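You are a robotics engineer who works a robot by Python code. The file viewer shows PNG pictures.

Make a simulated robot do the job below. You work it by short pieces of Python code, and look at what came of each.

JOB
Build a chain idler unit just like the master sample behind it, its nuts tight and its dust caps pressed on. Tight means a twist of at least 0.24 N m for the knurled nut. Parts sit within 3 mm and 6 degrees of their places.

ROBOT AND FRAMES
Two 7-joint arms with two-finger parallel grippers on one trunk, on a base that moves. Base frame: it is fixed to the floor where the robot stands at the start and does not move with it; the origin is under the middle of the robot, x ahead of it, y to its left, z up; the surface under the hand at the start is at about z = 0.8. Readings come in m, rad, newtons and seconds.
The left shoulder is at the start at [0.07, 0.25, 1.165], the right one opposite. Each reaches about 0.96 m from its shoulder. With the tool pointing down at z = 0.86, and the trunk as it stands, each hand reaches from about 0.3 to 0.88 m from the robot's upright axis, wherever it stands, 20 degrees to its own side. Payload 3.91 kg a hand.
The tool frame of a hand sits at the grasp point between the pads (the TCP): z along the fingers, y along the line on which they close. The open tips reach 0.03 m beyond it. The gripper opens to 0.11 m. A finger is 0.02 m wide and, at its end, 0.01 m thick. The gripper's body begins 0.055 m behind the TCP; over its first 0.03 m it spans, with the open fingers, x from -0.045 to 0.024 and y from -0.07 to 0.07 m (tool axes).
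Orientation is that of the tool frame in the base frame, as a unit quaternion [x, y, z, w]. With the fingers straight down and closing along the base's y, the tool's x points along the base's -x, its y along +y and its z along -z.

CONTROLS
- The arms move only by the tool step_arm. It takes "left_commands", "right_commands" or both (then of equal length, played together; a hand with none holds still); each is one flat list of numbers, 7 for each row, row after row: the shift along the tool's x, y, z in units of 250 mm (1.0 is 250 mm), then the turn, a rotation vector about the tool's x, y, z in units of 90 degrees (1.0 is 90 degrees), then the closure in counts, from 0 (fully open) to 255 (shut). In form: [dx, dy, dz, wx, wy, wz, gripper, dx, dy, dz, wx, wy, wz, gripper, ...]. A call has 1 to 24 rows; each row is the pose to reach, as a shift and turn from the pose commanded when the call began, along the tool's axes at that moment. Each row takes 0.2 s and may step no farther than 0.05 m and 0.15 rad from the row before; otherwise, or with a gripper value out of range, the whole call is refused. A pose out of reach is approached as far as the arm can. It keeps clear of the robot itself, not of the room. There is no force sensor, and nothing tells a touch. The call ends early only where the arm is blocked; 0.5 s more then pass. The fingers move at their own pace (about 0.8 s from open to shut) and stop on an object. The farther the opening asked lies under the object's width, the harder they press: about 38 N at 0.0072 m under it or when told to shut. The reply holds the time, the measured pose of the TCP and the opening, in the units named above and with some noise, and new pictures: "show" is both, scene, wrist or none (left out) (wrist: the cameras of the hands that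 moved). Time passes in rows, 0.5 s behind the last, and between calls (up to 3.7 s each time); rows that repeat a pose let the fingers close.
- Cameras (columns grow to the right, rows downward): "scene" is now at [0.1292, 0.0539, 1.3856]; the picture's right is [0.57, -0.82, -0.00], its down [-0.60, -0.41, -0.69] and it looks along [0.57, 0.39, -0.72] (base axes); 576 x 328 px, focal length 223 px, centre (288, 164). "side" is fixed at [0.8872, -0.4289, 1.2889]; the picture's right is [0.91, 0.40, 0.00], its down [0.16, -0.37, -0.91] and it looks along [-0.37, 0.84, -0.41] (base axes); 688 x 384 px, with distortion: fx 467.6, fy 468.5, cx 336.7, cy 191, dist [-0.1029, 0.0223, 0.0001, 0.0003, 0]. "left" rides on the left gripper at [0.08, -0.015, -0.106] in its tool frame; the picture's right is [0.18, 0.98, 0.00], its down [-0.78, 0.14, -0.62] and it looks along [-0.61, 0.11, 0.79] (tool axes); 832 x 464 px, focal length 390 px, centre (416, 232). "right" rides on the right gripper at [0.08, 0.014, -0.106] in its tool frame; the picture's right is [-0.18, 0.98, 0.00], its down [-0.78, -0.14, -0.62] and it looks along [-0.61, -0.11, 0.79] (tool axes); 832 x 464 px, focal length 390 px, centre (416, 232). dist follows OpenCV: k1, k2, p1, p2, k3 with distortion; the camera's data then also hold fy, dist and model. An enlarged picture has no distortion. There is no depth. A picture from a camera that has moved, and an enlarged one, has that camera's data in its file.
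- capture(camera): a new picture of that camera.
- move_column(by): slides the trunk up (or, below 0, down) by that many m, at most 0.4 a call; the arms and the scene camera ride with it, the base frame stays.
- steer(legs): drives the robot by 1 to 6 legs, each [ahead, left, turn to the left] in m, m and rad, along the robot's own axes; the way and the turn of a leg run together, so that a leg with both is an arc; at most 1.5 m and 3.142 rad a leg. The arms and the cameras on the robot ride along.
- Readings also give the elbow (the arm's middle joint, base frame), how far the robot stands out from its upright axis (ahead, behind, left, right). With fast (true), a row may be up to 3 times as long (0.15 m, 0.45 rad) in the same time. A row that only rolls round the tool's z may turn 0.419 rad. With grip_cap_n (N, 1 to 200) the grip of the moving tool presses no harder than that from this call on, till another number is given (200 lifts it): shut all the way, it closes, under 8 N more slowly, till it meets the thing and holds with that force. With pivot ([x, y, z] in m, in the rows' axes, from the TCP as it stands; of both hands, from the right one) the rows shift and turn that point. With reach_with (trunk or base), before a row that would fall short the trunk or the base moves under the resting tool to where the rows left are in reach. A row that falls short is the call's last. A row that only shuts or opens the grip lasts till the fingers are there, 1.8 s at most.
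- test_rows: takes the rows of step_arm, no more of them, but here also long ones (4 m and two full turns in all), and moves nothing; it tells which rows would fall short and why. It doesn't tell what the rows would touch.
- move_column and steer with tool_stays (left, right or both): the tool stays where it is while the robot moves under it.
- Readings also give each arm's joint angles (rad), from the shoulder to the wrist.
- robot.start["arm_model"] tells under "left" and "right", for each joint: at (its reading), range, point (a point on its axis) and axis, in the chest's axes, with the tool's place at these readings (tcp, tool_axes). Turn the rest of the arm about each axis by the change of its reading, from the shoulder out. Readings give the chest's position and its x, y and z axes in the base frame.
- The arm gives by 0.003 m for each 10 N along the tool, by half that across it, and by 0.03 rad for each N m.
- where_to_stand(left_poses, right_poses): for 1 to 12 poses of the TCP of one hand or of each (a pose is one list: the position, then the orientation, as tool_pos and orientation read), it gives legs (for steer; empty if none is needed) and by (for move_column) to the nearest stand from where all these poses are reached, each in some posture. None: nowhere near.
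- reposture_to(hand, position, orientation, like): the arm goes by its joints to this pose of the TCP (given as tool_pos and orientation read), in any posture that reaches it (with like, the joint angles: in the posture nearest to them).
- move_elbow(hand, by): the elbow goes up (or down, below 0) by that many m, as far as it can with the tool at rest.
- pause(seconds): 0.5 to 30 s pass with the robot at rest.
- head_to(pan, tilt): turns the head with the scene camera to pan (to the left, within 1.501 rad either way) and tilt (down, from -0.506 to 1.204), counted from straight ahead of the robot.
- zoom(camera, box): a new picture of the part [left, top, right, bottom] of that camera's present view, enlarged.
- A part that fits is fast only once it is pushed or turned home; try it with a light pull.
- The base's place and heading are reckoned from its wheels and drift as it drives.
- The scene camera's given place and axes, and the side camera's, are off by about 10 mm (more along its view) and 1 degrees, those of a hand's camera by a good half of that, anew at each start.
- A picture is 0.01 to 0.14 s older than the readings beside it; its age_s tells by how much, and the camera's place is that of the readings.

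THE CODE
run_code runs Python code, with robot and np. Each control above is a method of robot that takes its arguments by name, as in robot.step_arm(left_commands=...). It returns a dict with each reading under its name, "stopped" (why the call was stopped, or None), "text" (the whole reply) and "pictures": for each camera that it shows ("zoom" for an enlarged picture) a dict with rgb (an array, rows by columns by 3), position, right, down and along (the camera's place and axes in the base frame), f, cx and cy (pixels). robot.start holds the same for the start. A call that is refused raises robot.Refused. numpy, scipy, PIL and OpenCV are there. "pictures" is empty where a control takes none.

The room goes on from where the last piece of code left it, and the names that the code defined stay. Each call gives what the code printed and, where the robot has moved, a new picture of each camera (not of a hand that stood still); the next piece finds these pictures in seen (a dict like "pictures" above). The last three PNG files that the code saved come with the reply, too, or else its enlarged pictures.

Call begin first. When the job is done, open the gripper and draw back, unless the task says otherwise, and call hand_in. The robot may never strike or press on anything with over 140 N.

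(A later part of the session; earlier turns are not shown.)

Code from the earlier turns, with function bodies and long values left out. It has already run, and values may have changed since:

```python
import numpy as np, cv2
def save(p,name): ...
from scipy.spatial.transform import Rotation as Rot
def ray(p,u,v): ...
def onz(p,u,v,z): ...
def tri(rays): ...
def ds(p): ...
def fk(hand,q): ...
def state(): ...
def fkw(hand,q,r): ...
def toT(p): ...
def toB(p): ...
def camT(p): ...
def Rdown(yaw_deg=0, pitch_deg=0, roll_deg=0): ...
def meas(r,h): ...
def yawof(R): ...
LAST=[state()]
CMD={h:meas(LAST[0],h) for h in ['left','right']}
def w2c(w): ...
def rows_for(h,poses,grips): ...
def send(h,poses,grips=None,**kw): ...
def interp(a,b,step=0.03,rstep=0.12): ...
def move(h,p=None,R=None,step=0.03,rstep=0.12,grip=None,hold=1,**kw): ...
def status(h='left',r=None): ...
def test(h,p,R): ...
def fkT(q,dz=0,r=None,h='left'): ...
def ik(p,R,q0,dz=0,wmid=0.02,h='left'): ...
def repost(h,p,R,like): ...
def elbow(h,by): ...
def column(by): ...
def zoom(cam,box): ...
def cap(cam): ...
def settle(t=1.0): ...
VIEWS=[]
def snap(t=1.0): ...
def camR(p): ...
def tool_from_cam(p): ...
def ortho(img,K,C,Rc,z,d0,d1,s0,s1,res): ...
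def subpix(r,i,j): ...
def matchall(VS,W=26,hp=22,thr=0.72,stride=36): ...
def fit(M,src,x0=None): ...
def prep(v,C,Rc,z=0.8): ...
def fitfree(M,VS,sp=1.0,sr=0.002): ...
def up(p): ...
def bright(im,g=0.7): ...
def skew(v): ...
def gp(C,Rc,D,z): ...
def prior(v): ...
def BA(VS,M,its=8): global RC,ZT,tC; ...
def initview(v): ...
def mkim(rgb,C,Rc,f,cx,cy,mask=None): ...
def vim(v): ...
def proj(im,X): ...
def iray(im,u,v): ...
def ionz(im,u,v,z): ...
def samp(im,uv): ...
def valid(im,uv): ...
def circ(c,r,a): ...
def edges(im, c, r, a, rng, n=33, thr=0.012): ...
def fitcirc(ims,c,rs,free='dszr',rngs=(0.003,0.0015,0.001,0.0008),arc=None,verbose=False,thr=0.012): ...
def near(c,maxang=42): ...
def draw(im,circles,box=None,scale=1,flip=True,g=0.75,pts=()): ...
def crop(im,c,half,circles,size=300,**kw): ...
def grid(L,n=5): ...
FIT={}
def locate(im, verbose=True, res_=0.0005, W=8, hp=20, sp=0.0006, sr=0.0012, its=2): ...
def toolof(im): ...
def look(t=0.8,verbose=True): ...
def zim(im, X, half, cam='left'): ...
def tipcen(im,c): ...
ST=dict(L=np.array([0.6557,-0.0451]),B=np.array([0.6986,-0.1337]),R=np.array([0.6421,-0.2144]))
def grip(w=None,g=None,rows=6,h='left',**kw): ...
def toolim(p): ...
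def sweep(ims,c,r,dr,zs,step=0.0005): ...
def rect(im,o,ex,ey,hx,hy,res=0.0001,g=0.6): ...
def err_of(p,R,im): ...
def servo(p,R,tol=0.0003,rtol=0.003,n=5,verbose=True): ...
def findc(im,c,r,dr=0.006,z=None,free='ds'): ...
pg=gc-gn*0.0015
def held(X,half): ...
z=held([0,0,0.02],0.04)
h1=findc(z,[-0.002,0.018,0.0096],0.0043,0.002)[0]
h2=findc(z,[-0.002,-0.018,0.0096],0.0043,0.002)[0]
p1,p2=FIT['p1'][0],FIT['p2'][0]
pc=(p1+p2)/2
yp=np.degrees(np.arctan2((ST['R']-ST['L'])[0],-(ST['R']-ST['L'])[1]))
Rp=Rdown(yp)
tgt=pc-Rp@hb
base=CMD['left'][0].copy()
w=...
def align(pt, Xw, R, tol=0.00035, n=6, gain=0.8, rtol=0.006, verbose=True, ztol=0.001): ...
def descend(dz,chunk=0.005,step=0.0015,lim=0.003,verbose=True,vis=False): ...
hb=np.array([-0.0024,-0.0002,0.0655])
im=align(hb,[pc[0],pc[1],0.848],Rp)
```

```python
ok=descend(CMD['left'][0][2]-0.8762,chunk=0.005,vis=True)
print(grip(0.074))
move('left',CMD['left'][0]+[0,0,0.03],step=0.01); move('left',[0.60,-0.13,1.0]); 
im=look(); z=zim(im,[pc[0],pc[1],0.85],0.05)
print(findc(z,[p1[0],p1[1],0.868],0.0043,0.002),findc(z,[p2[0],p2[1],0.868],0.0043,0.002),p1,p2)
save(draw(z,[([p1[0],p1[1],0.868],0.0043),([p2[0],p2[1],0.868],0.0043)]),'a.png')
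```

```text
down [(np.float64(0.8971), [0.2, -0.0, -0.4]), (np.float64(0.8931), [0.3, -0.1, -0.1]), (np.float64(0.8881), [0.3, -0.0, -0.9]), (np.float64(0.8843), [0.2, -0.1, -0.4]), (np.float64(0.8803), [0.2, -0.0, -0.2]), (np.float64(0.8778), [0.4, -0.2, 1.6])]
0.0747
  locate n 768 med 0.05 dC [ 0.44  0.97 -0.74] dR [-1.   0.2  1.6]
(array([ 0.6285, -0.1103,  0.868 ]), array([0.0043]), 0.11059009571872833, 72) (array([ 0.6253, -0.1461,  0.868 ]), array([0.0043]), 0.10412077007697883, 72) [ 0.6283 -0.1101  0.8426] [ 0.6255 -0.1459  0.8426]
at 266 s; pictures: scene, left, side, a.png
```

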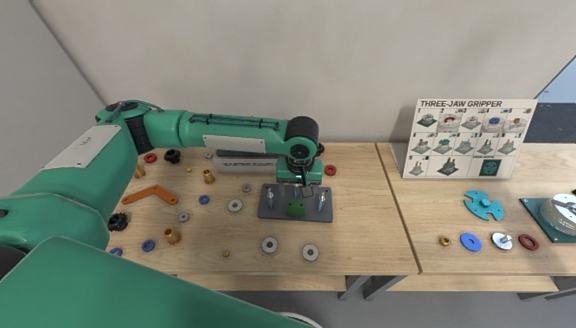

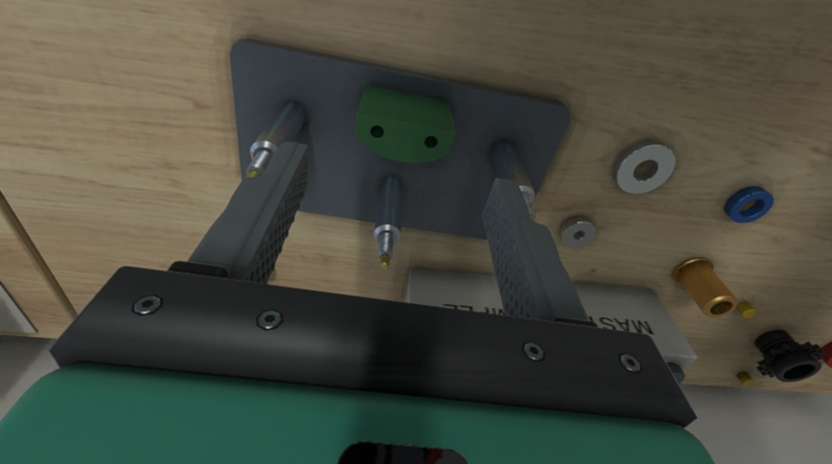

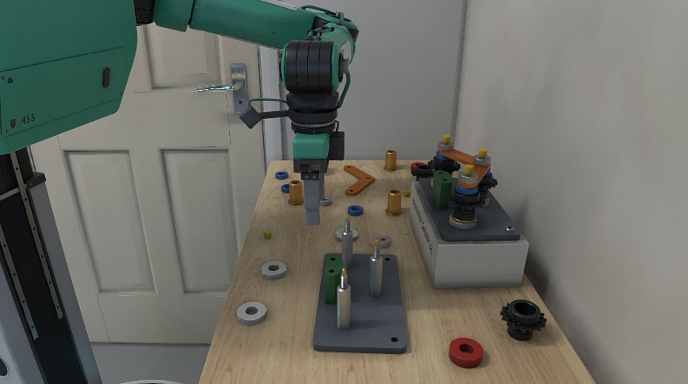

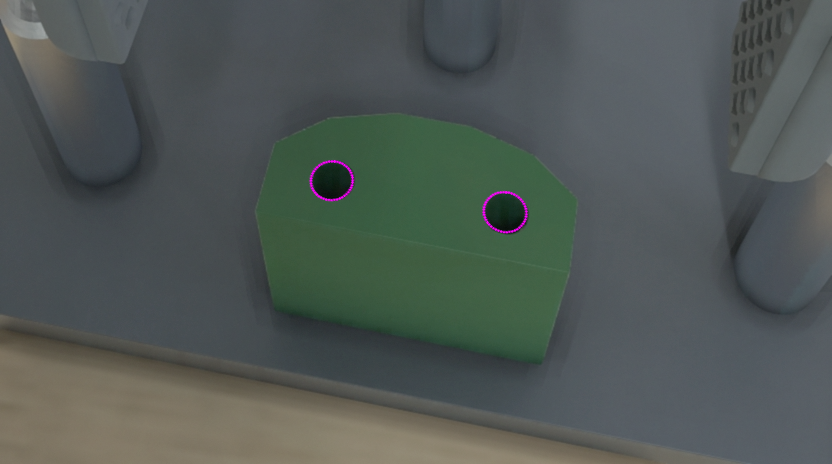

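```python
H='left'
def fly(p,R,z=1.01,grip=None):
    p=np.array(p,float); p0,R0=CMD[H]
    if p0[2]<z-0.005: move(H,[p0[0],p0[1],z],hold=0)
    move(H,[p[0],p[1],max(z,p[2])],R,grip=grip,step=0.035,hold=0 if p[2]<z else 1)
    if p[2]<z: move(H,p,R,step=0.025)
    e=toT(LAST[0]['left_elbow']); assert e[1]<0.55,e
def seepart(im,c,rs,dr=0.004):
    z=zim(im,c,max(rs)*1.5+dr); c0=sweep([z],c,rs[0],dr,[c[2]],step=0.0004)
    f_=fitcirc([z],c0,rs,free='ds',rngs=(0.001,0.0007,0.0005))
    print('  part at',f_[0],'shift mm',((f_[0]-c)*1000).round(2),'res',f_[2],'n',f_[3])
    return f_,z
def hover(name,rs,zt,yaw,wopen,up=0.04,dr=0.004):
    c=np.array(FIT[name][0]); R=Rdown(yaw)
    fly([c[0],c[1],zt+up],R,grip=w2c(wopen)); status()
    im=look(); f_,z=seepart(im,c,rs,dr)
    save(draw(z,[(f_[0],r) for r in rs]),'a.png')
    assert f_[2] is not None and f_[2]<0.2 and f_[3]>40*len(rs), 'part not found'
    return f_[0],im
HELD={}
def pick(name,rs,zt,yaw,wopen,wgrip,up=0.04,dr=0.004,lift=0.99,fine=False):
    c,im=hover(name,rs,zt,yaw,wopen,up,dr); R=Rdown(yaw)
    e,w=err_of([c[0],c[1],zt+up],R,im)
    move(H,CMD[H][0]+e*[0.7,0.7,0.5]-[0,0,up-0.006],step=0.012)
    im=align([0,0,0],[c[0],c[1],zt+0.006],R,tol=0.0004 if fine else 0.0007,n=4 if fine else 2,ztol=0.0012)
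    f_,z=seepart(im,c,rs); assert np.linalg.norm((f_[0]-c)[:2])<0.0015
    move(H,CMD[H][0]-[0,0,toolof(im)[0][2]-zt],step=0.003)
    w=grip(wgrip,rows=5); im=look(0.5,verbose=False); p_,R_=toolof(im); print('  gripped w',w,'tcp',p_)
    move(H,CMD[H][0]+[0,0,0.01],step=0.004,hold=0); move(H,[CMD[H][0][0],CMD[H][0][1],lift],step=0.025)
    g=R_.T@(c-p_); g[1]=0; HELD.update(name=name,top=g,rs=rs,R=R_.T@Rdown(yawof(R_)))
    return inhand()
def inhand(dr=0.002):
    g,rs=HELD['top'],HELD['rs']; z=held(g,max(rs)*1.5+0.004)
    f_=fitcirc([z],sweep([z],g,rs[0],dr,[g[2]],step=0.0004),rs,free='ds',rngs=(0.001,0.0007,0.0005)); f2=fitcirc([z],f_[0],rs,free='dsz',rngs=(0.0005,0.0005))
    print('  in hand',f_[0]*1000,'expected',g*1000,'res',f_[2],'n',f_[3],'| free z',f2[0]*1000,'w',LAST[0]['left_grip_width'])
    save(draw(z,[(f_[0],r) for r in rs]),'b.png'); HELD['top']=f_[0]; return f_
pick('w1',[0.024,0.0102],0.8335,-10,0.066,0.035)
```

```text
left pos [ 0.4942 -0.1703  0.8717] yaw -9.9 err mm [-0.42  0.61 -1.8 ] deg [-0.    0.    0.09] w 0.0666 elb [0.609 0.18  1.109] q [ 1.05  0.42 -1.7   2.    0.99 -1.48  1.77]
  locate n 249 med 0.07 dC [ 0.23 -0.01  0.79] dR [ 0.6 -0.   0.1]
  part at [ 0.4947 -0.1709  0.8097] shift mm [0.03 0.03 0.  ] res 0.033616289322868816 n 144
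  align n=120 err mm [-0.94  0.93 -0.65] mrad [-0.5 -0.4 -0.1]
  align n=131 err mm [-0.39 -0.36 -0.19] mrad [-1.8 -0.7 -0.6]
  part at [ 0.4947 -0.1709  0.8097] shift mm [ 0.   -0.05  0.  ] res 0.04821807971393515 n 144
  gripped w 0.0459 tcp [ 0.4948 -0.1706  0.8331]
  in hand [-0.0788 -0.0272 23.3654] expected [ 0.0476  0.     23.3654] res 0.05735526476739056 n 131 | free z [ 0.0426 -0.0506 23.1884] w 0.0459
at 280 s; pictures: scene, left, side, a.png, b.png
```

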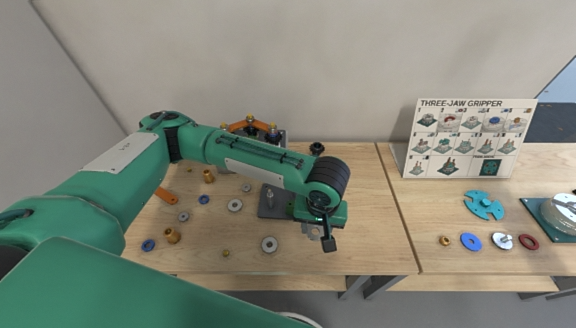

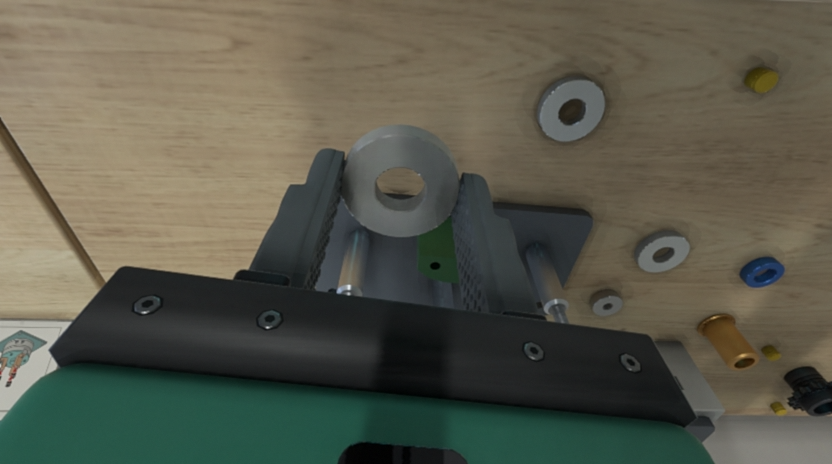

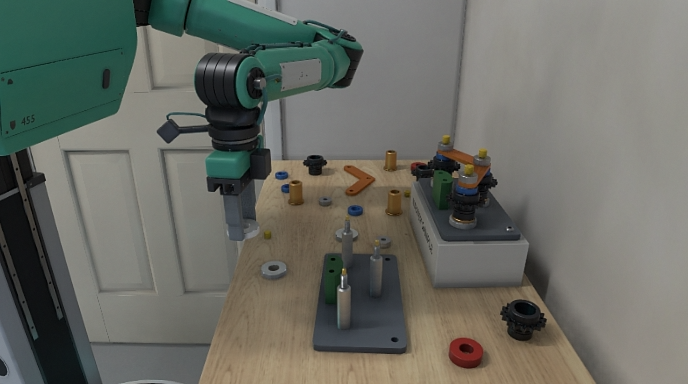

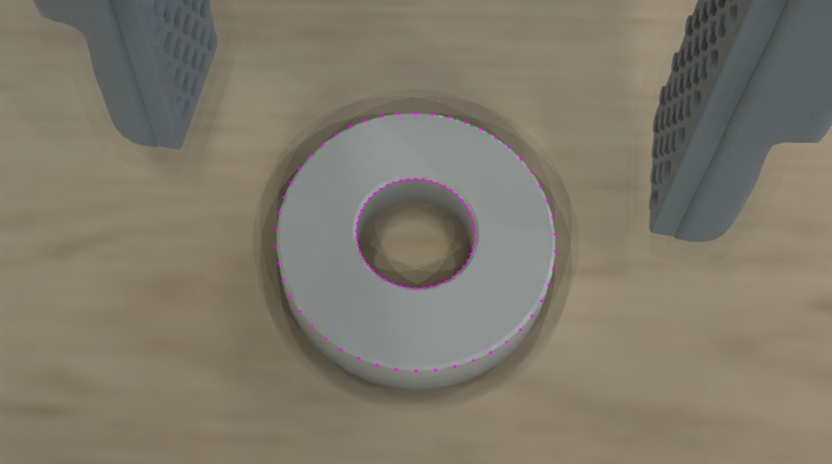

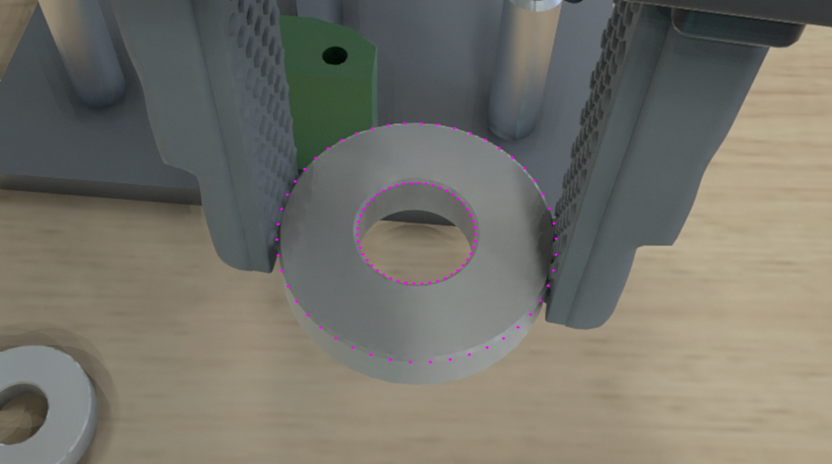

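```python
def checkstud(im,k):
    c=np.r_[ST[k],0.9122]; z=zim(im,c,0.015)
    try:
        uv=tipcen(z,c); p=ionz(z,uv[0],uv[1],0.9122); e=(p-c)[:2]
    except Exception as ex: e=np.array([9,9.])
    return e,z
def overstud(k,yaw,z=1.01):
    R=Rdown(yaw); p=np.r_[ST[k],z]-R[:,0]*0.045
    fly(p,R); im=look(); e,zz=checkstud(im,k); print('  stud',k,'off mm',(e*1000).round(2))
    if np.linalg.norm(e)>0.0007: save(draw(zz,[(np.r_[ST[k],0.915],0.003)]),'a.png'); raise RuntimeError('stud moved?')
    return R
def thread(k,yaw,height,zentry,tol=0.0003):
    # bring the held part's underside to zentry over stud k and align it
    R=overstud(k,yaw); f_=inhand(); bot=HELD['top']+[0,0,height]; HELD['bot']=bot
    move(H,np.r_[ST[k],1.01-bot[2]]-R@bot,R)
    if zentry<0.92:
        move(H,np.r_[ST[k],0.922]-R@bot,R,step=0.02); align(bot,np.r_[ST[k],0.922],R,tol=0.001,n=2)
        move(H,CMD[H][0]-[0,0,0.922-zentry],step=0.008)
    else: move(H,np.r_[ST[k],zentry]-R@bot,R,step=0.015)
    return align(bot,np.r_[ST[k],zentry],R,tol=tol)
im=thread('R',-15,0.0097,0.889)
ok=descend(0.012,chunk=0.003,vis=True)
save(zoom('side',[300,235,390,335]),'a.png')
```

```text
locate n 507 med 0.05 dC [-0.31  0.05  0.53] dR [ 0.2 -0.4  0.1]
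  stud R off mm [0.79 0.2 ]
Traceback (most recent call last):
  File "code47", line 22, in <module>
    im=thread('R',-15,0.0097,0.889)
  File "code47", line 15, in thread
    R=overstud(k,yaw); f_=inhand(); bot=HELD['top']+[0,0,height]; HELD['bot']=bot
  File "code47", line 11, in overstud
    if np.linalg.norm(e)>0.0007: save(draw(zz,[(np.r_[ST[k],0.915],0.003)]),'a.png'); raise RuntimeError('stud moved?')
                                                                                      ^^^^^^^^^^^^^^^^^^^^^^^^^^^^^^^^^
RuntimeError: stud moved?
at 284 s; pictures: scene, left, side, a.png
```

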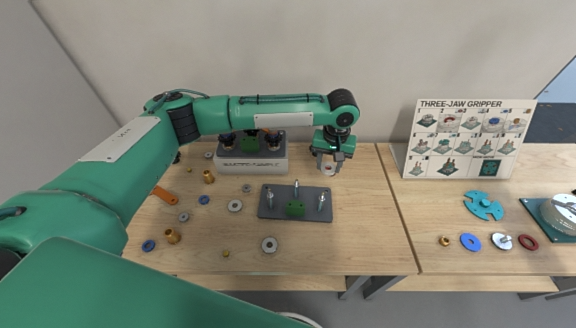

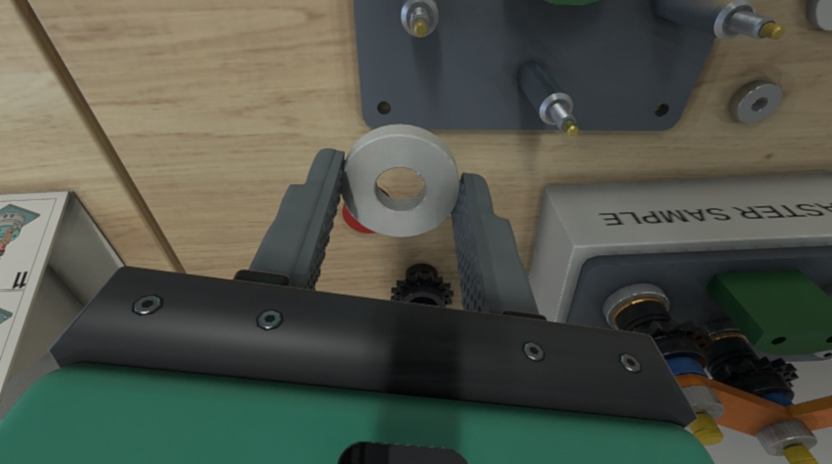

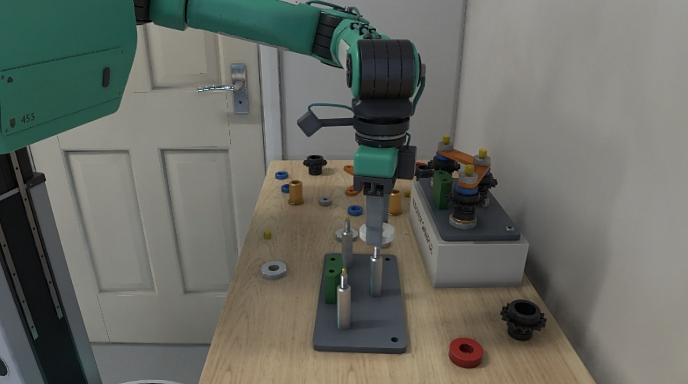

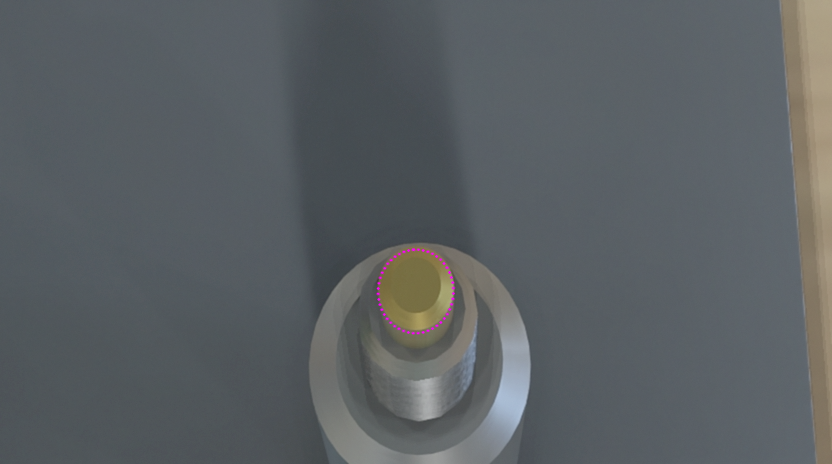

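```python
def overstud(k,yaw,z=1.01,off=0.03):
    R=Rdown(yaw); p=np.r_[ST[k],z]-R[:,0]*off
    fly(p,R); im=look(); E=[]
    for nm,c,r in [('tip'+k,np.r_[ST[k],0.9158],0.003),('h1',FIT['plh1'][0],0.0054),('h2',FIT['plh2'][0],0.0054),('g1',np.r_[p1[:2],0.868],0.0043),('g2',np.r_[p2[:2],0.868],0.0043)]:
        uv=proj(im,c)/2
        if not(15<uv[0]<817 and 8<uv[1]<250): continue
        zz=zim(im,c,0.012); f_=findc(zz,c,r,0.002)
        if f_[2] is not None and f_[2]<0.17 and f_[3]>50: E.append((nm,((f_[0]-c)[:2]*1000).round(2).tolist()))
    print('  plate check',E)
    if sum(np.linalg.norm(e)<0.55 for _,e in E)<max(1,len(E)-1): raise RuntimeError('plate moved?')
    return R
im=thread('R',-15,0.0097,0.889)
ok=descend(0.012,chunk=0.003,vis=True)
save(zoom('side',[300,235,390,335]),'a.png')
```

```text
locate n 512 med 0.05 dC [-0.63 -0.26 -0.32] dR [ 0.6  0.7 -1.4]
  plate check [('tipR', [0.06, -0.0]), ('h1', [0.05, -0.02])]
  in hand [-0.0462 -0.0222 23.3654] expected [-0.0788 -0.0272 23.3654] res 0.06032711187810118 n 142 | free z [-0.0628 -0.0204 23.3926] w 0.0459
  align n=355 err mm [ 0.69  0.02 -1.06] mrad [0.9 1.8 3.6]
  align n=354 err mm [-0.22 -0.37  1.  ] mrad [-0.3  1.7 -5.2]
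  align n=278 err mm [-0.51 -0.99  0.88] mrad [-0.7  2.5 -5.2]
  align n=277 err mm [-0.28  0.13  0.69] mrad [-2.1  0.6  3.7]
  align n=282 err mm [ 0.    0.29 -0.12] mrad [-1.4  1.2  3.5]
  down [(np.float64(0.9197), [0.7, 0.8, 0.2]), (np.float64(0.9164), [-0.3, 0.3, -0.1]), (np.float64(0.913), [0.4, 0.4, -0.4]), (np.float64(0.9106), [0.5, 0.2, 0.1])]
at 299 s; pictures: scene, left, side, b.png, a.png
```

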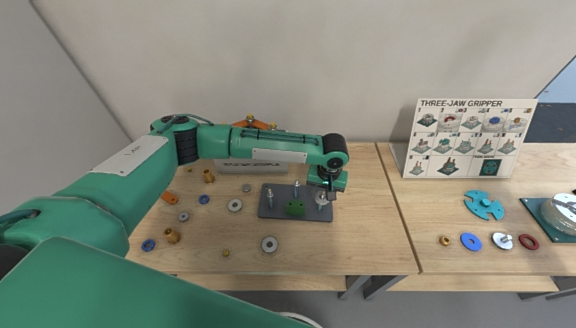

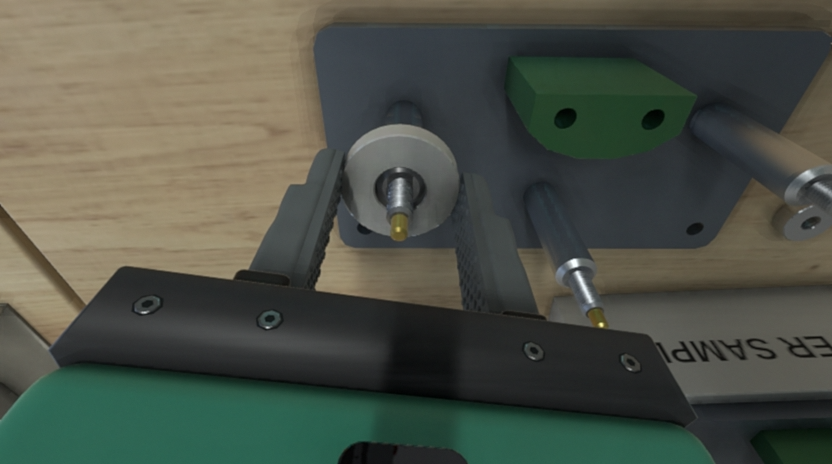

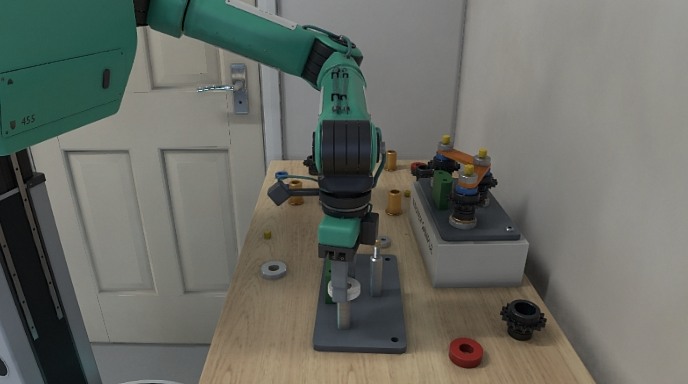

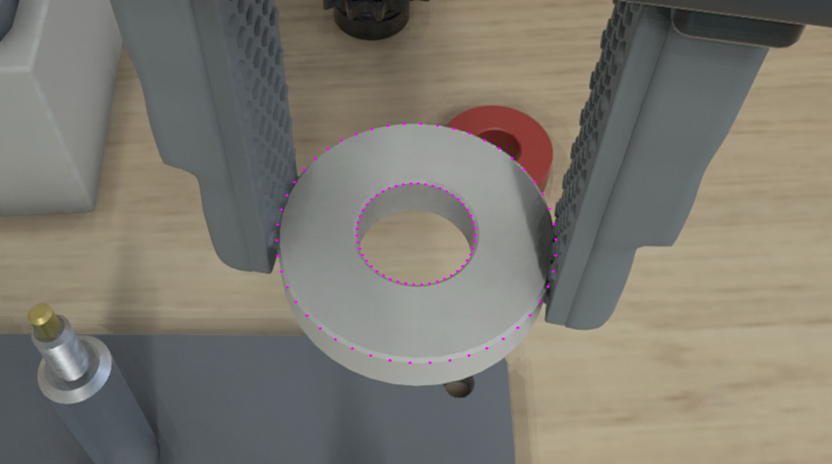

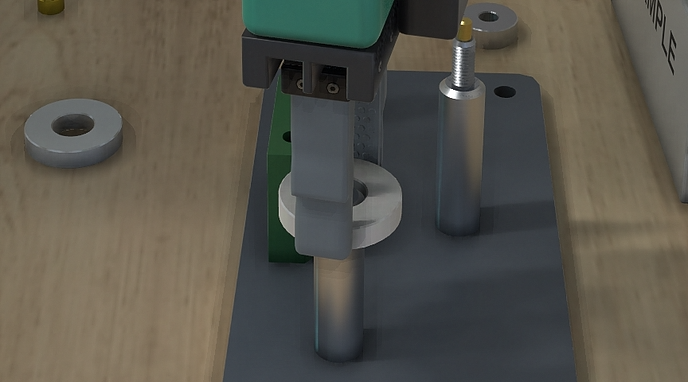

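```python
ok=descend(CMD[H][0][2]-0.8655,chunk=0.008,step=0.003,lim=0.0025)
assert ok
print(grip(0.056))
def leave(z=1.0):
    move(H,CMD[H][0]+[0,0,0.02],step=0.007,hold=0); move(H,[CMD[H][0][0],CMD[H][0][1],z],step=0.025)
leave()
def seat(k,rs,z0,zr=0.004):
    im=look(); c=np.r_[ST[k],z0]; z=zim(im,c,max(rs)*1.6)
    a=np.linspace(0,2*np.pi,72,endpoint=False); zs=np.arange(z0-zr,z0+zr,0.0002); sc=[]
    for zz in zs:
        s_=0
        for r in rs:
            u1,u2=proj(z,circ([c[0],c[1],zz],r-0.0002,a))[None],proj(z,circ([c[0],c[1],zz],r+0.0002,a))[None]
            s_+=np.minimum(np.linalg.norm(samp(z,u1)-samp(z,u2),axis=-1),0.08).mean()
        sc.append(s_)
    zb=zs[int(np.argmax(sc))]; print('  seat',k,'top z %.4f'%zb,'expected',z0,'score %.3f'%max(sc))
    I=draw(z,[([c[0],c[1],zb],r) for r in rs]); save(I,'c.png'); return zb,I
seat('R',[0.024],0.8215);
```

```text
down [(np.float64(0.9033), [1.0, 1.3, 0.3]), (np.float64(0.8945), [0.1, 0.8, -1.0]), (np.float64(0.8873), [-1.2, -0.4, -0.7]), (np.float64(0.8815), [0.3, 0.5, 1.0]), (np.float64(0.8714), [0.4, 0.8, -1.6]), (np.float64(0.865), [1.6, 0.8, -0.5])]
0.0557
  locate n 527 med 0.05 dC [ 0.15  0.77 -0.39] dR [ 1.1 -0.4  0.1]
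  seat R top z 0.8219 expected 0.8215 score 0.069
at 310 s; pictures: scene, left, side, c.png
```

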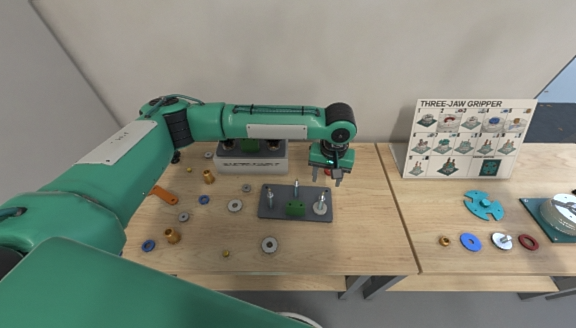

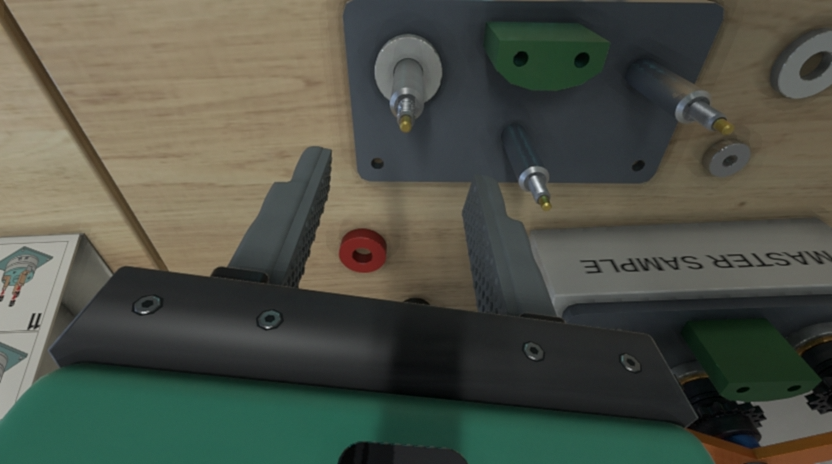

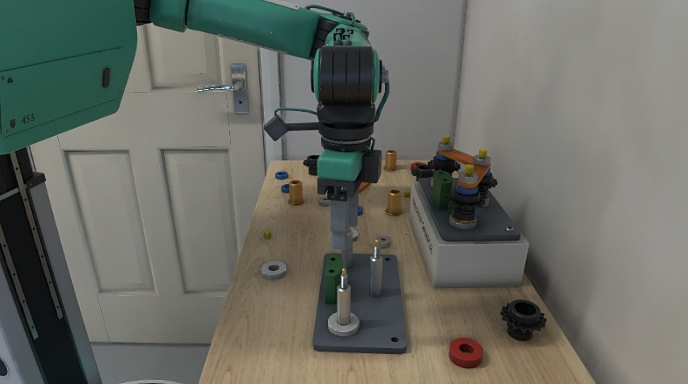

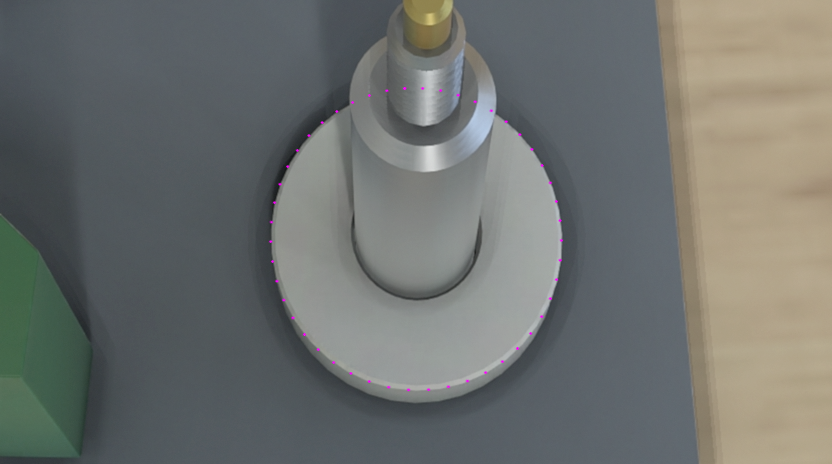

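```python
def washer(name,k,yp_,yaw):
    pick(name,[0.024,0.0102],0.8335,yp_,0.066,0.035)
    thread(k,yaw,0.0097,0.889)
    assert descend(0.012,chunk=0.003,vis=True,lim=0.002)
    assert descend(CMD[H][0][2]-0.8655,chunk=0.008,step=0.003,lim=0.003)
    grip(0.056); leave(); seat(k,[0.024],0.8218)
washer('w2','B',-10,-8)
```

```text
left pos [ 0.5195 -0.044   0.8727] yaw -10.2 err mm [ 0.59  0.82 -0.8 ] deg [-0.07  0.14 -0.15] w 0.066 elb [0.575 0.318 1.133] q [ 1.    0.78 -1.66  2.18  0.94 -1.42  1.6 ]
  locate n 159 med 0.11 dC [-0.11 -0.44  0.57] dR [-0.1  0.2 -1.1]
  part at [ 0.5189 -0.0448  0.8098] shift mm [-0.02  0.1   0.  ] res 0.02403916391408717 n 144
  align n=87 err mm [ 1.16 -1.04 -0.35] mrad [ 2.2 -2.3  4.9]
  align n=76 err mm [-1.21  0.46  0.19] mrad [ 1.2 -3.8 -3.8]
  align n=72 err mm [-0.54  0.56 -0.2 ] mrad [-0.9  5.4 -3.9]
  part at [ 0.5188 -0.0448  0.8098] shift mm [-0.02 -0.06  0.  ] res 0.03485961992779566 n 144
  gripped w 0.0453 tcp [ 0.5188 -0.0454  0.8333]
  in hand [ 0.1143 -0.0459 23.4933] expected [ 0.1084  0.     23.4933] res 0.06228341245224922 n 131 | free z [-0.0333 -0.0217 23.7143] w 0.045
  locate n 651 med 0.06 dC [ 0.27 -0.21  0.76] dR [ 0.1 -0.  -1.2]
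  plate check [('tipB', [0.07, -0.02]), ('h1', [0.08, 0.11]), ('h2', [0.07, -0.14])]
  in hand [ 0.1697 -0.0437 23.4933] expected [ 0.1143 -0.0459 23.4933] res 0.10679219139307639 n 142 | free z [-0.0922 -0.019  23.8887] w 0.045
  align n=444 err mm [ 1.21  1.79 -0.55] mrad [-2.8 -2.4  4.1]
  align n=451 err mm [ 0.   -0.39  0.6 ] mrad [-4.1 -3.3 -4.8]
  align n=246 err mm [-1.66 -1.79  0.32] mrad [-3.7 -4.  -4.4]
  align n=247 err mm [-0.27 -0.54  0.27] mrad [3.3 5.1 3.9]
  align n=246 err mm [-0.39 -0.3   0.03] mrad [ 1.  -0.6 -1.1]
  align n=242 err mm [-0.37 -0.35  0.06] mrad [ 1.  -0.6 -1.1]
  align n=236 err mm [ 0.16  0.38 -0.05] mrad [ 0.9 -0.3 -1.2]
  align n=239 err mm [ 0.19  0.34 -0.1 ] mrad [ 1.  -0.4 -1.1]
  align n=239 err mm [ 0.2   0.34 -0.11] mrad [ 1.  -0.3 -1.1]
  down [(np.float64(0.9191), [0.1, 0.6, -0.1]), (np.float64(0.9158), [1.0, 0.1, -0.4]), (np.float64(0.9129), [0.6, 0.5, -0.2]), (np.float64(0.9108), [0.5, 0.2, 0.7])]
  down [(np.float64(0.9013), [0.6, 0.6, -1.4]), (np.float64(0.8952), [0.9, -0.4, -0.1]), (np.float64(0.8881), [-1.2, -0.0, 0.3]), (np.float64(0.8811), [0.9, -0.1, 0.7]), (np.float64(0.874), [1.1, -0.4, 1.1]), (np.float64(0.8649), [0.3, 0.5, -0.6])]
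  locate n 732 med 0.06 dC [0.57 0.22 0.35] dR [ 0.4 -0.6 -0.6]
  seat B top z 0.8208 expected 0.8218 score 0.068
at 357 s; pictures: scene, left, side, a.png, b.png, c.png
```

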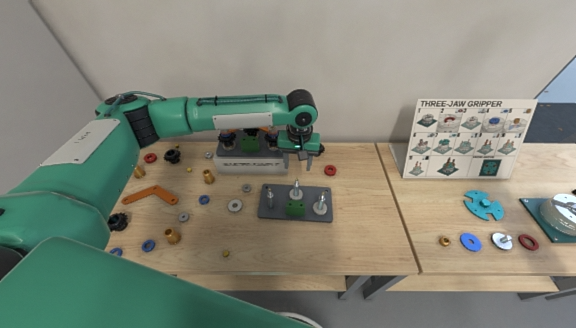

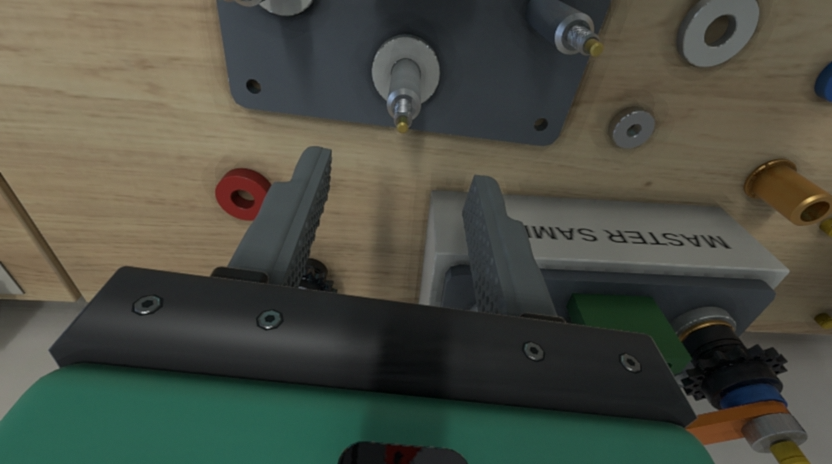

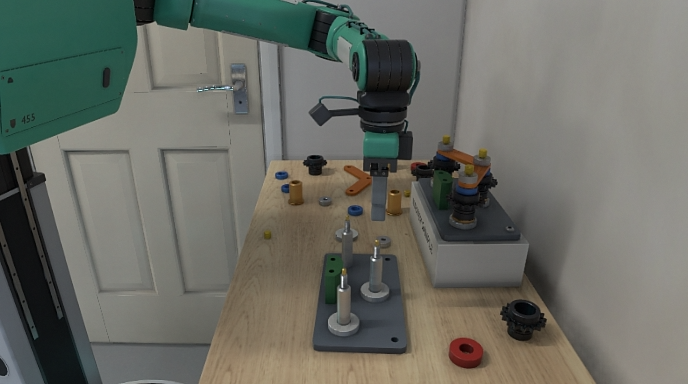

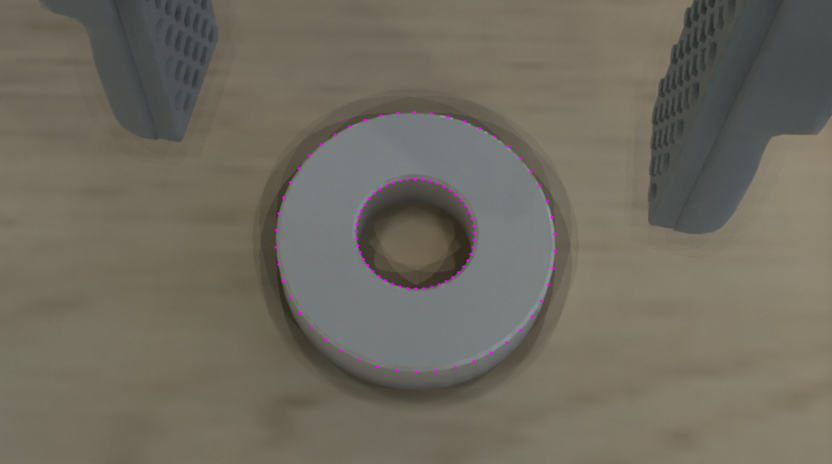

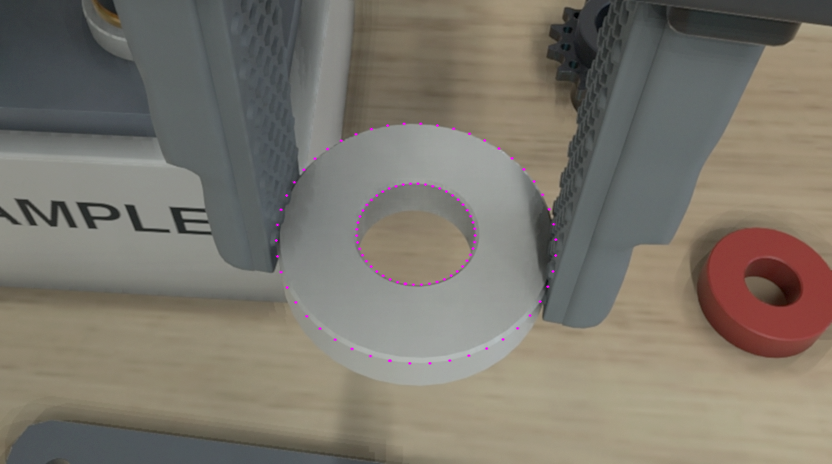

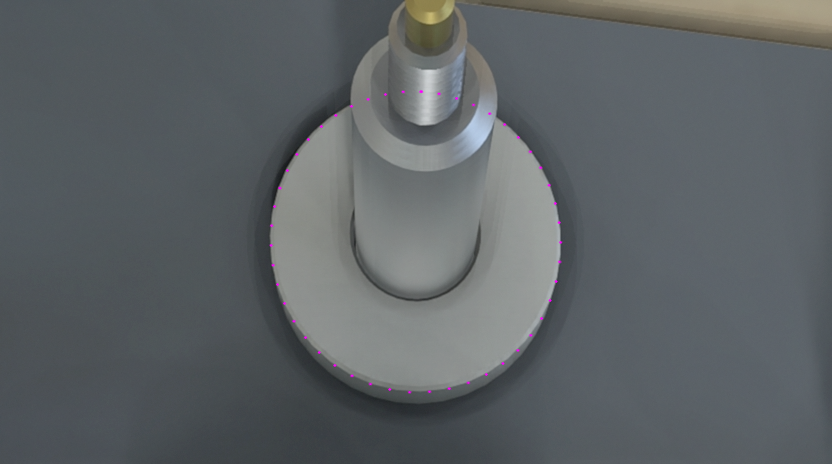

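```python
def thread(k,yaw,height,zentry,tol=0.00045):
    R=overstud(k,yaw); f_=inhand(); bot=HELD['top']+[0,0,height]; HELD['bot']=bot
    move(H,np.r_[ST[k],CMD[H][0][2]-bot[2]]-R@bot,R)
    if zentry<0.92:
        move(H,np.r_[ST[k],0.922]-R@bot,R,step=0.02); align(bot,np.r_[ST[k],0.922],R,tol=0.002,n=2,rtol=0.009,ztol=0.002)
        move(H,CMD[H][0]-[0,0,0.922-zentry],step=0.008)
    else: move(H,np.r_[ST[k],zentry]-R@bot,R,step=0.015)
    return align(bot,np.r_[ST[k],zentry],R,tol=tol,gain=0.7)
washer('w3','L',-10,5)
```

```text
left pos [0.6622 0.0852 0.8752] yaw -9.8 err mm [1.22 0.89 1.7 ] deg [-0.   0.   0.2] w 0.0661 elb [0.535 0.409 1.195] q [ 1.03  1.07 -1.56  1.95  1.14 -1.24  1.08]
  locate n 89 med 0.08 dC [-0.44 -0.46  0.7 ] dR [-0.   0.2 -0.8]
  part at [0.661  0.0843 0.8098] shift mm [0.01 0.02 0.  ] res 0.03694337994473041 n 144
  align n=68 err mm [-0.61  0.24 -0.31] mrad [ 0.6  0.4 -0.6]
  part at [0.661  0.0844 0.8098] shift mm [0.03 0.09 0.  ] res 0.044387649014813145 n 144
  gripped w 0.0467 tcp [0.6616 0.0831 0.8329]
  in hand [ 0.6673  0.0067 23.1574] expected [ 0.8455  0.     23.1574] res 0.10231090317627985 n 123 | free z [ 0.7955 -0.0145 22.9848] w 0.0467
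  locate n 783 med 0.07 dC [ 0.32 -0.27  0.08] dR [ 1.2  1.  -0.6]
  plate check [('tipL', [-0.06, 0.06]), ('h2', [0.07, -0.08])]
  in hand [ 0.6377 -0.0141 23.1574] expected [ 0.6673  0.0067 23.1574] res 0.09955062781122695 n 125 | free z [ 0.7829 -0.0326 22.9397] w 0.0467
  align n=322 err mm [-0.39  0.93 -0.45] mrad [-1.4 -0.5  1.8]
  align n=239 err mm [-0.72  0.63 -1.21] mrad [-1.6 -1.1  1.6]
  align n=187 err mm [-0.37  0.58 -0.52] mrad [-1.  -0.7  1.8]
  align n=218 err mm [0.05 0.65 0.32] mrad [-1.6  0.2  1.8]
  align n=192 err mm [-0.77 -0.2  -0.04] mrad [-1.6 -0.5  1.6]
  align n=199 err mm [ 0.55 -0.19  0.72] mrad [-1.3 -1.1  1.6]
  align n=168 err mm [-0.13 -0.04  0.42] mrad [-1.6 -0.8  1.6]
  down [(np.float64(0.9197), [0.6, -1.1, 1.3]), (np.float64(0.9161), [1.4, -1.1, 0.7]), (np.float64(0.9135), [0.7, -1.1, 1.2]), (np.float64(0.9106), [0.8, -1.2, 1.3])]
  down [(np.float64(0.9014), [1.0, -0.7, -0.6]), (np.float64(0.8944), [0.4, -0.9, -0.3]), (np.float64(0.8871), [1.1, -1.0, -0.3]), (np.float64(0.8811), [0.5, -0.5, 1.0]), (np.float64(0.8733), [-0.3, -0.2, 0.5]), (np.float64(0.8675), [1.1, -0.8, 2.0])]
  locate n 616 med 0.08 dC [-0.42 -0.32  0.16] dR [ 0.1  0.5 -0.7]
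  seat L top z 0.8222 expected 0.8218 score 0.068
at 399 s; pictures: scene, left, side, a.png, b.png, c.png
```

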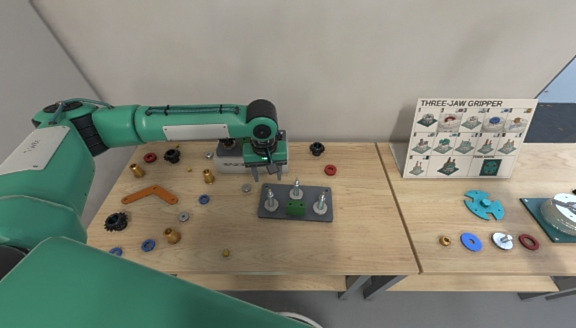

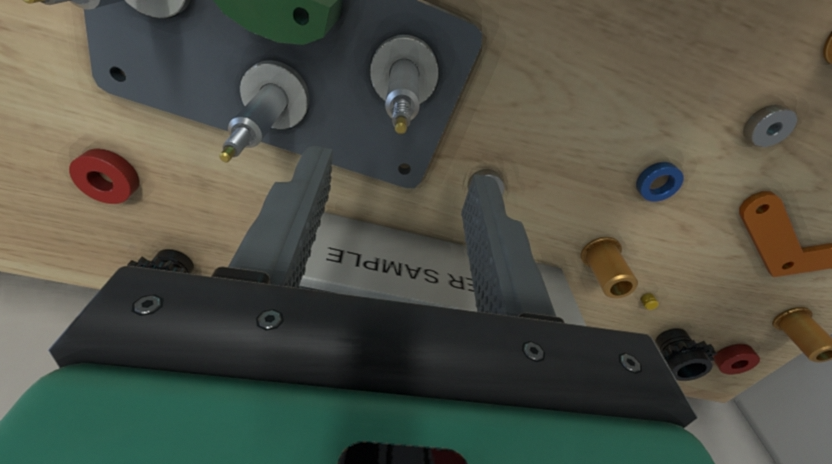

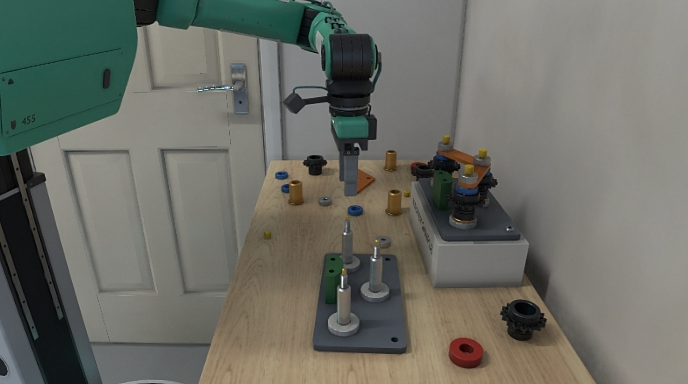

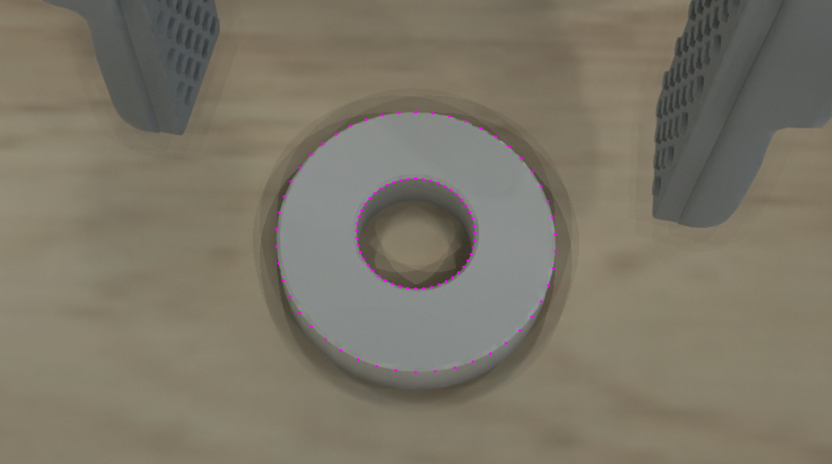

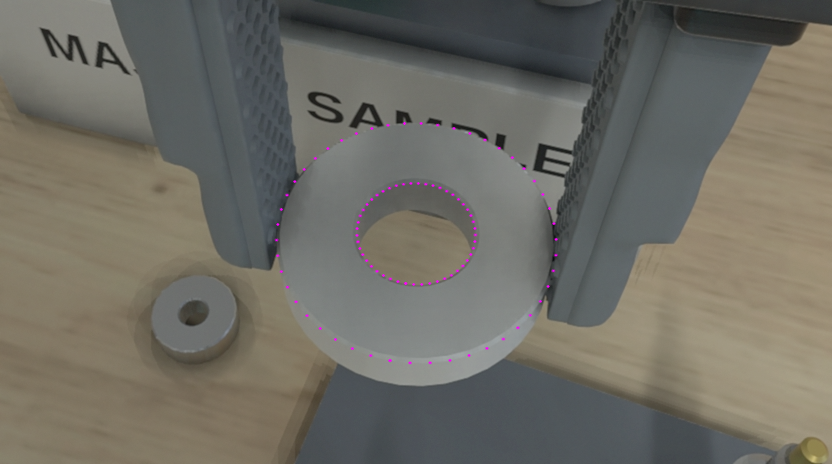

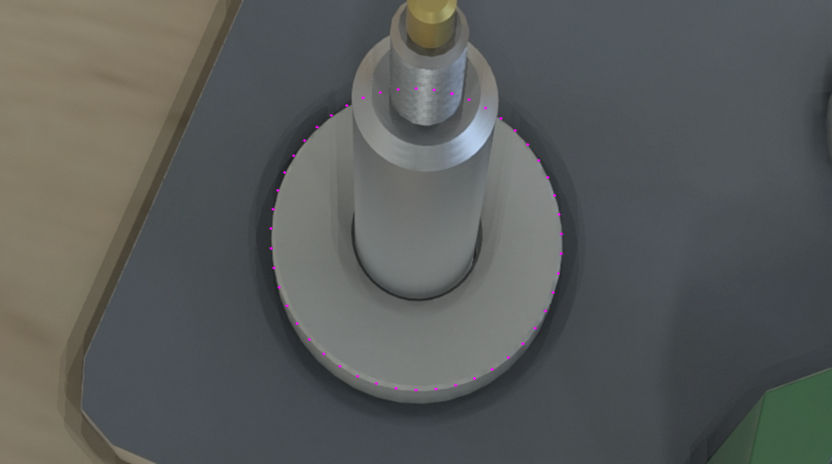

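```python
MI=[]
for v in VIEWS[34:37]:
    z=v['extra'][0]; MI.append(mkim(z['rgb'],v['C'],v['Rc'],z['f'],z['cx'],z['cy']))
def fr(i,u,v): return iray(MI[i],832-u,464-v)
mL=tri([fr(0,337,43),fr(1,175,52),fr(2,135,16)]); mB=tri([fr(1,462,44),fr(2,439,41)]); mR=tri([fr(1,770,116),fr(2,676,135)])
print(mL,mB,mR)
c=mL[0]; L=[]
for i in [1]:
    im=MI[i]; I=draw(im,[],scale=2,flip=False,g=0.6)
    for cc in [mL[0]]:
      dv=(im['C']-cc); dv[2]=0; dv/=np.linalg.norm(dv); sd=np.array([-dv[1],dv[0],0])
      for z in np.arange(0.87,0.995,0.001):
        for r_ in (0.0,):
            q=proj(im,np.array([cc[0],cc[1],z]))*2; l=50 if round(z*1000)%5==0 else 18
            q2=proj(im,np.array([cc[0],cc[1],z])-sd*0.036)*2
            q3=proj(im,np.array([cc[0],cc[1],z])-sd*(0.036+l*0.0001))*2
            cv2.line(I,tuple(q2.astype(int).tolist()),tuple(q3.astype(int).tolist()),(255,0,0),1)
    save(np.ascontiguousarray(I[::-1,::-1]),'a.png')
MS={}
for k,m in dict(L=mL,B=mB,R=mR).items():
    c=m[0]
    for nm,r,z0 in [('cap',0.0074,c[2]-0.001),('nut',0.016,c[2]-0.016),('hub',0.023,c[2]-0.05),('wash',0.024,c[2]-0.1)]:
        ims=[i for i in MI if valid(i,proj(i,[c[0],c[1],z0]))]
        f_=fitcirc(ims,[c[0],c[1],z0],[r],free='z',rngs=(0.005,0.003,0.002,0.001)); print(k,nm,f_[0],f_[2:])
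```

```text
(array([0.8645, 0.1181, 1.0113]), [np.float64(0.0004612194338635267), np.float64(0.00035049903336060404), np.float64(0.00011221879265115546)]) (array([0.9124, 0.0325, 1.0118]), [np.float64(9.04095831050953e-05), np.float64(9.040958310513913e-05)]) (array([ 0.862 , -0.0514,  1.0114]), [np.float64(6.096280816238511e-05), np.float64(6.096280816244007e-05)])
L cap [0.8645 0.1181 1.0108] (0.2932610547834169, 181)
L nut [0.8645 0.1181 0.9961] (0.2582949222357106, 186)
L hub [0.8645 0.1181 0.9638] (0.2640304083513685, 179)
L wash [0.8645 0.1181 0.9129] (0.3029765167337009, 197)
B cap [0.9124 0.0325 1.0109] (0.24159232350246104, 190)
B nut [0.9124 0.0325 0.9963] (0.24105263888604678, 185)
B hub [0.9124 0.0325 0.9614] (0.41851854555359846, 109)
B wash [0.9124 0.0325 0.9131] (0.42084295987780684, 57)
R cap [ 0.862  -0.0514  1.0108] (0.416790652433368, 115)
R nut [ 0.862  -0.0514  0.9962] (0.3883558229068095, 118)
R hub [ 0.862  -0.0514  0.9639] (0.5248813833969233, 117)
R wash [ 0.862  -0.0514  0.9123] (0.4539536418958108, 64)
at 399 s; pictures: a.png
```

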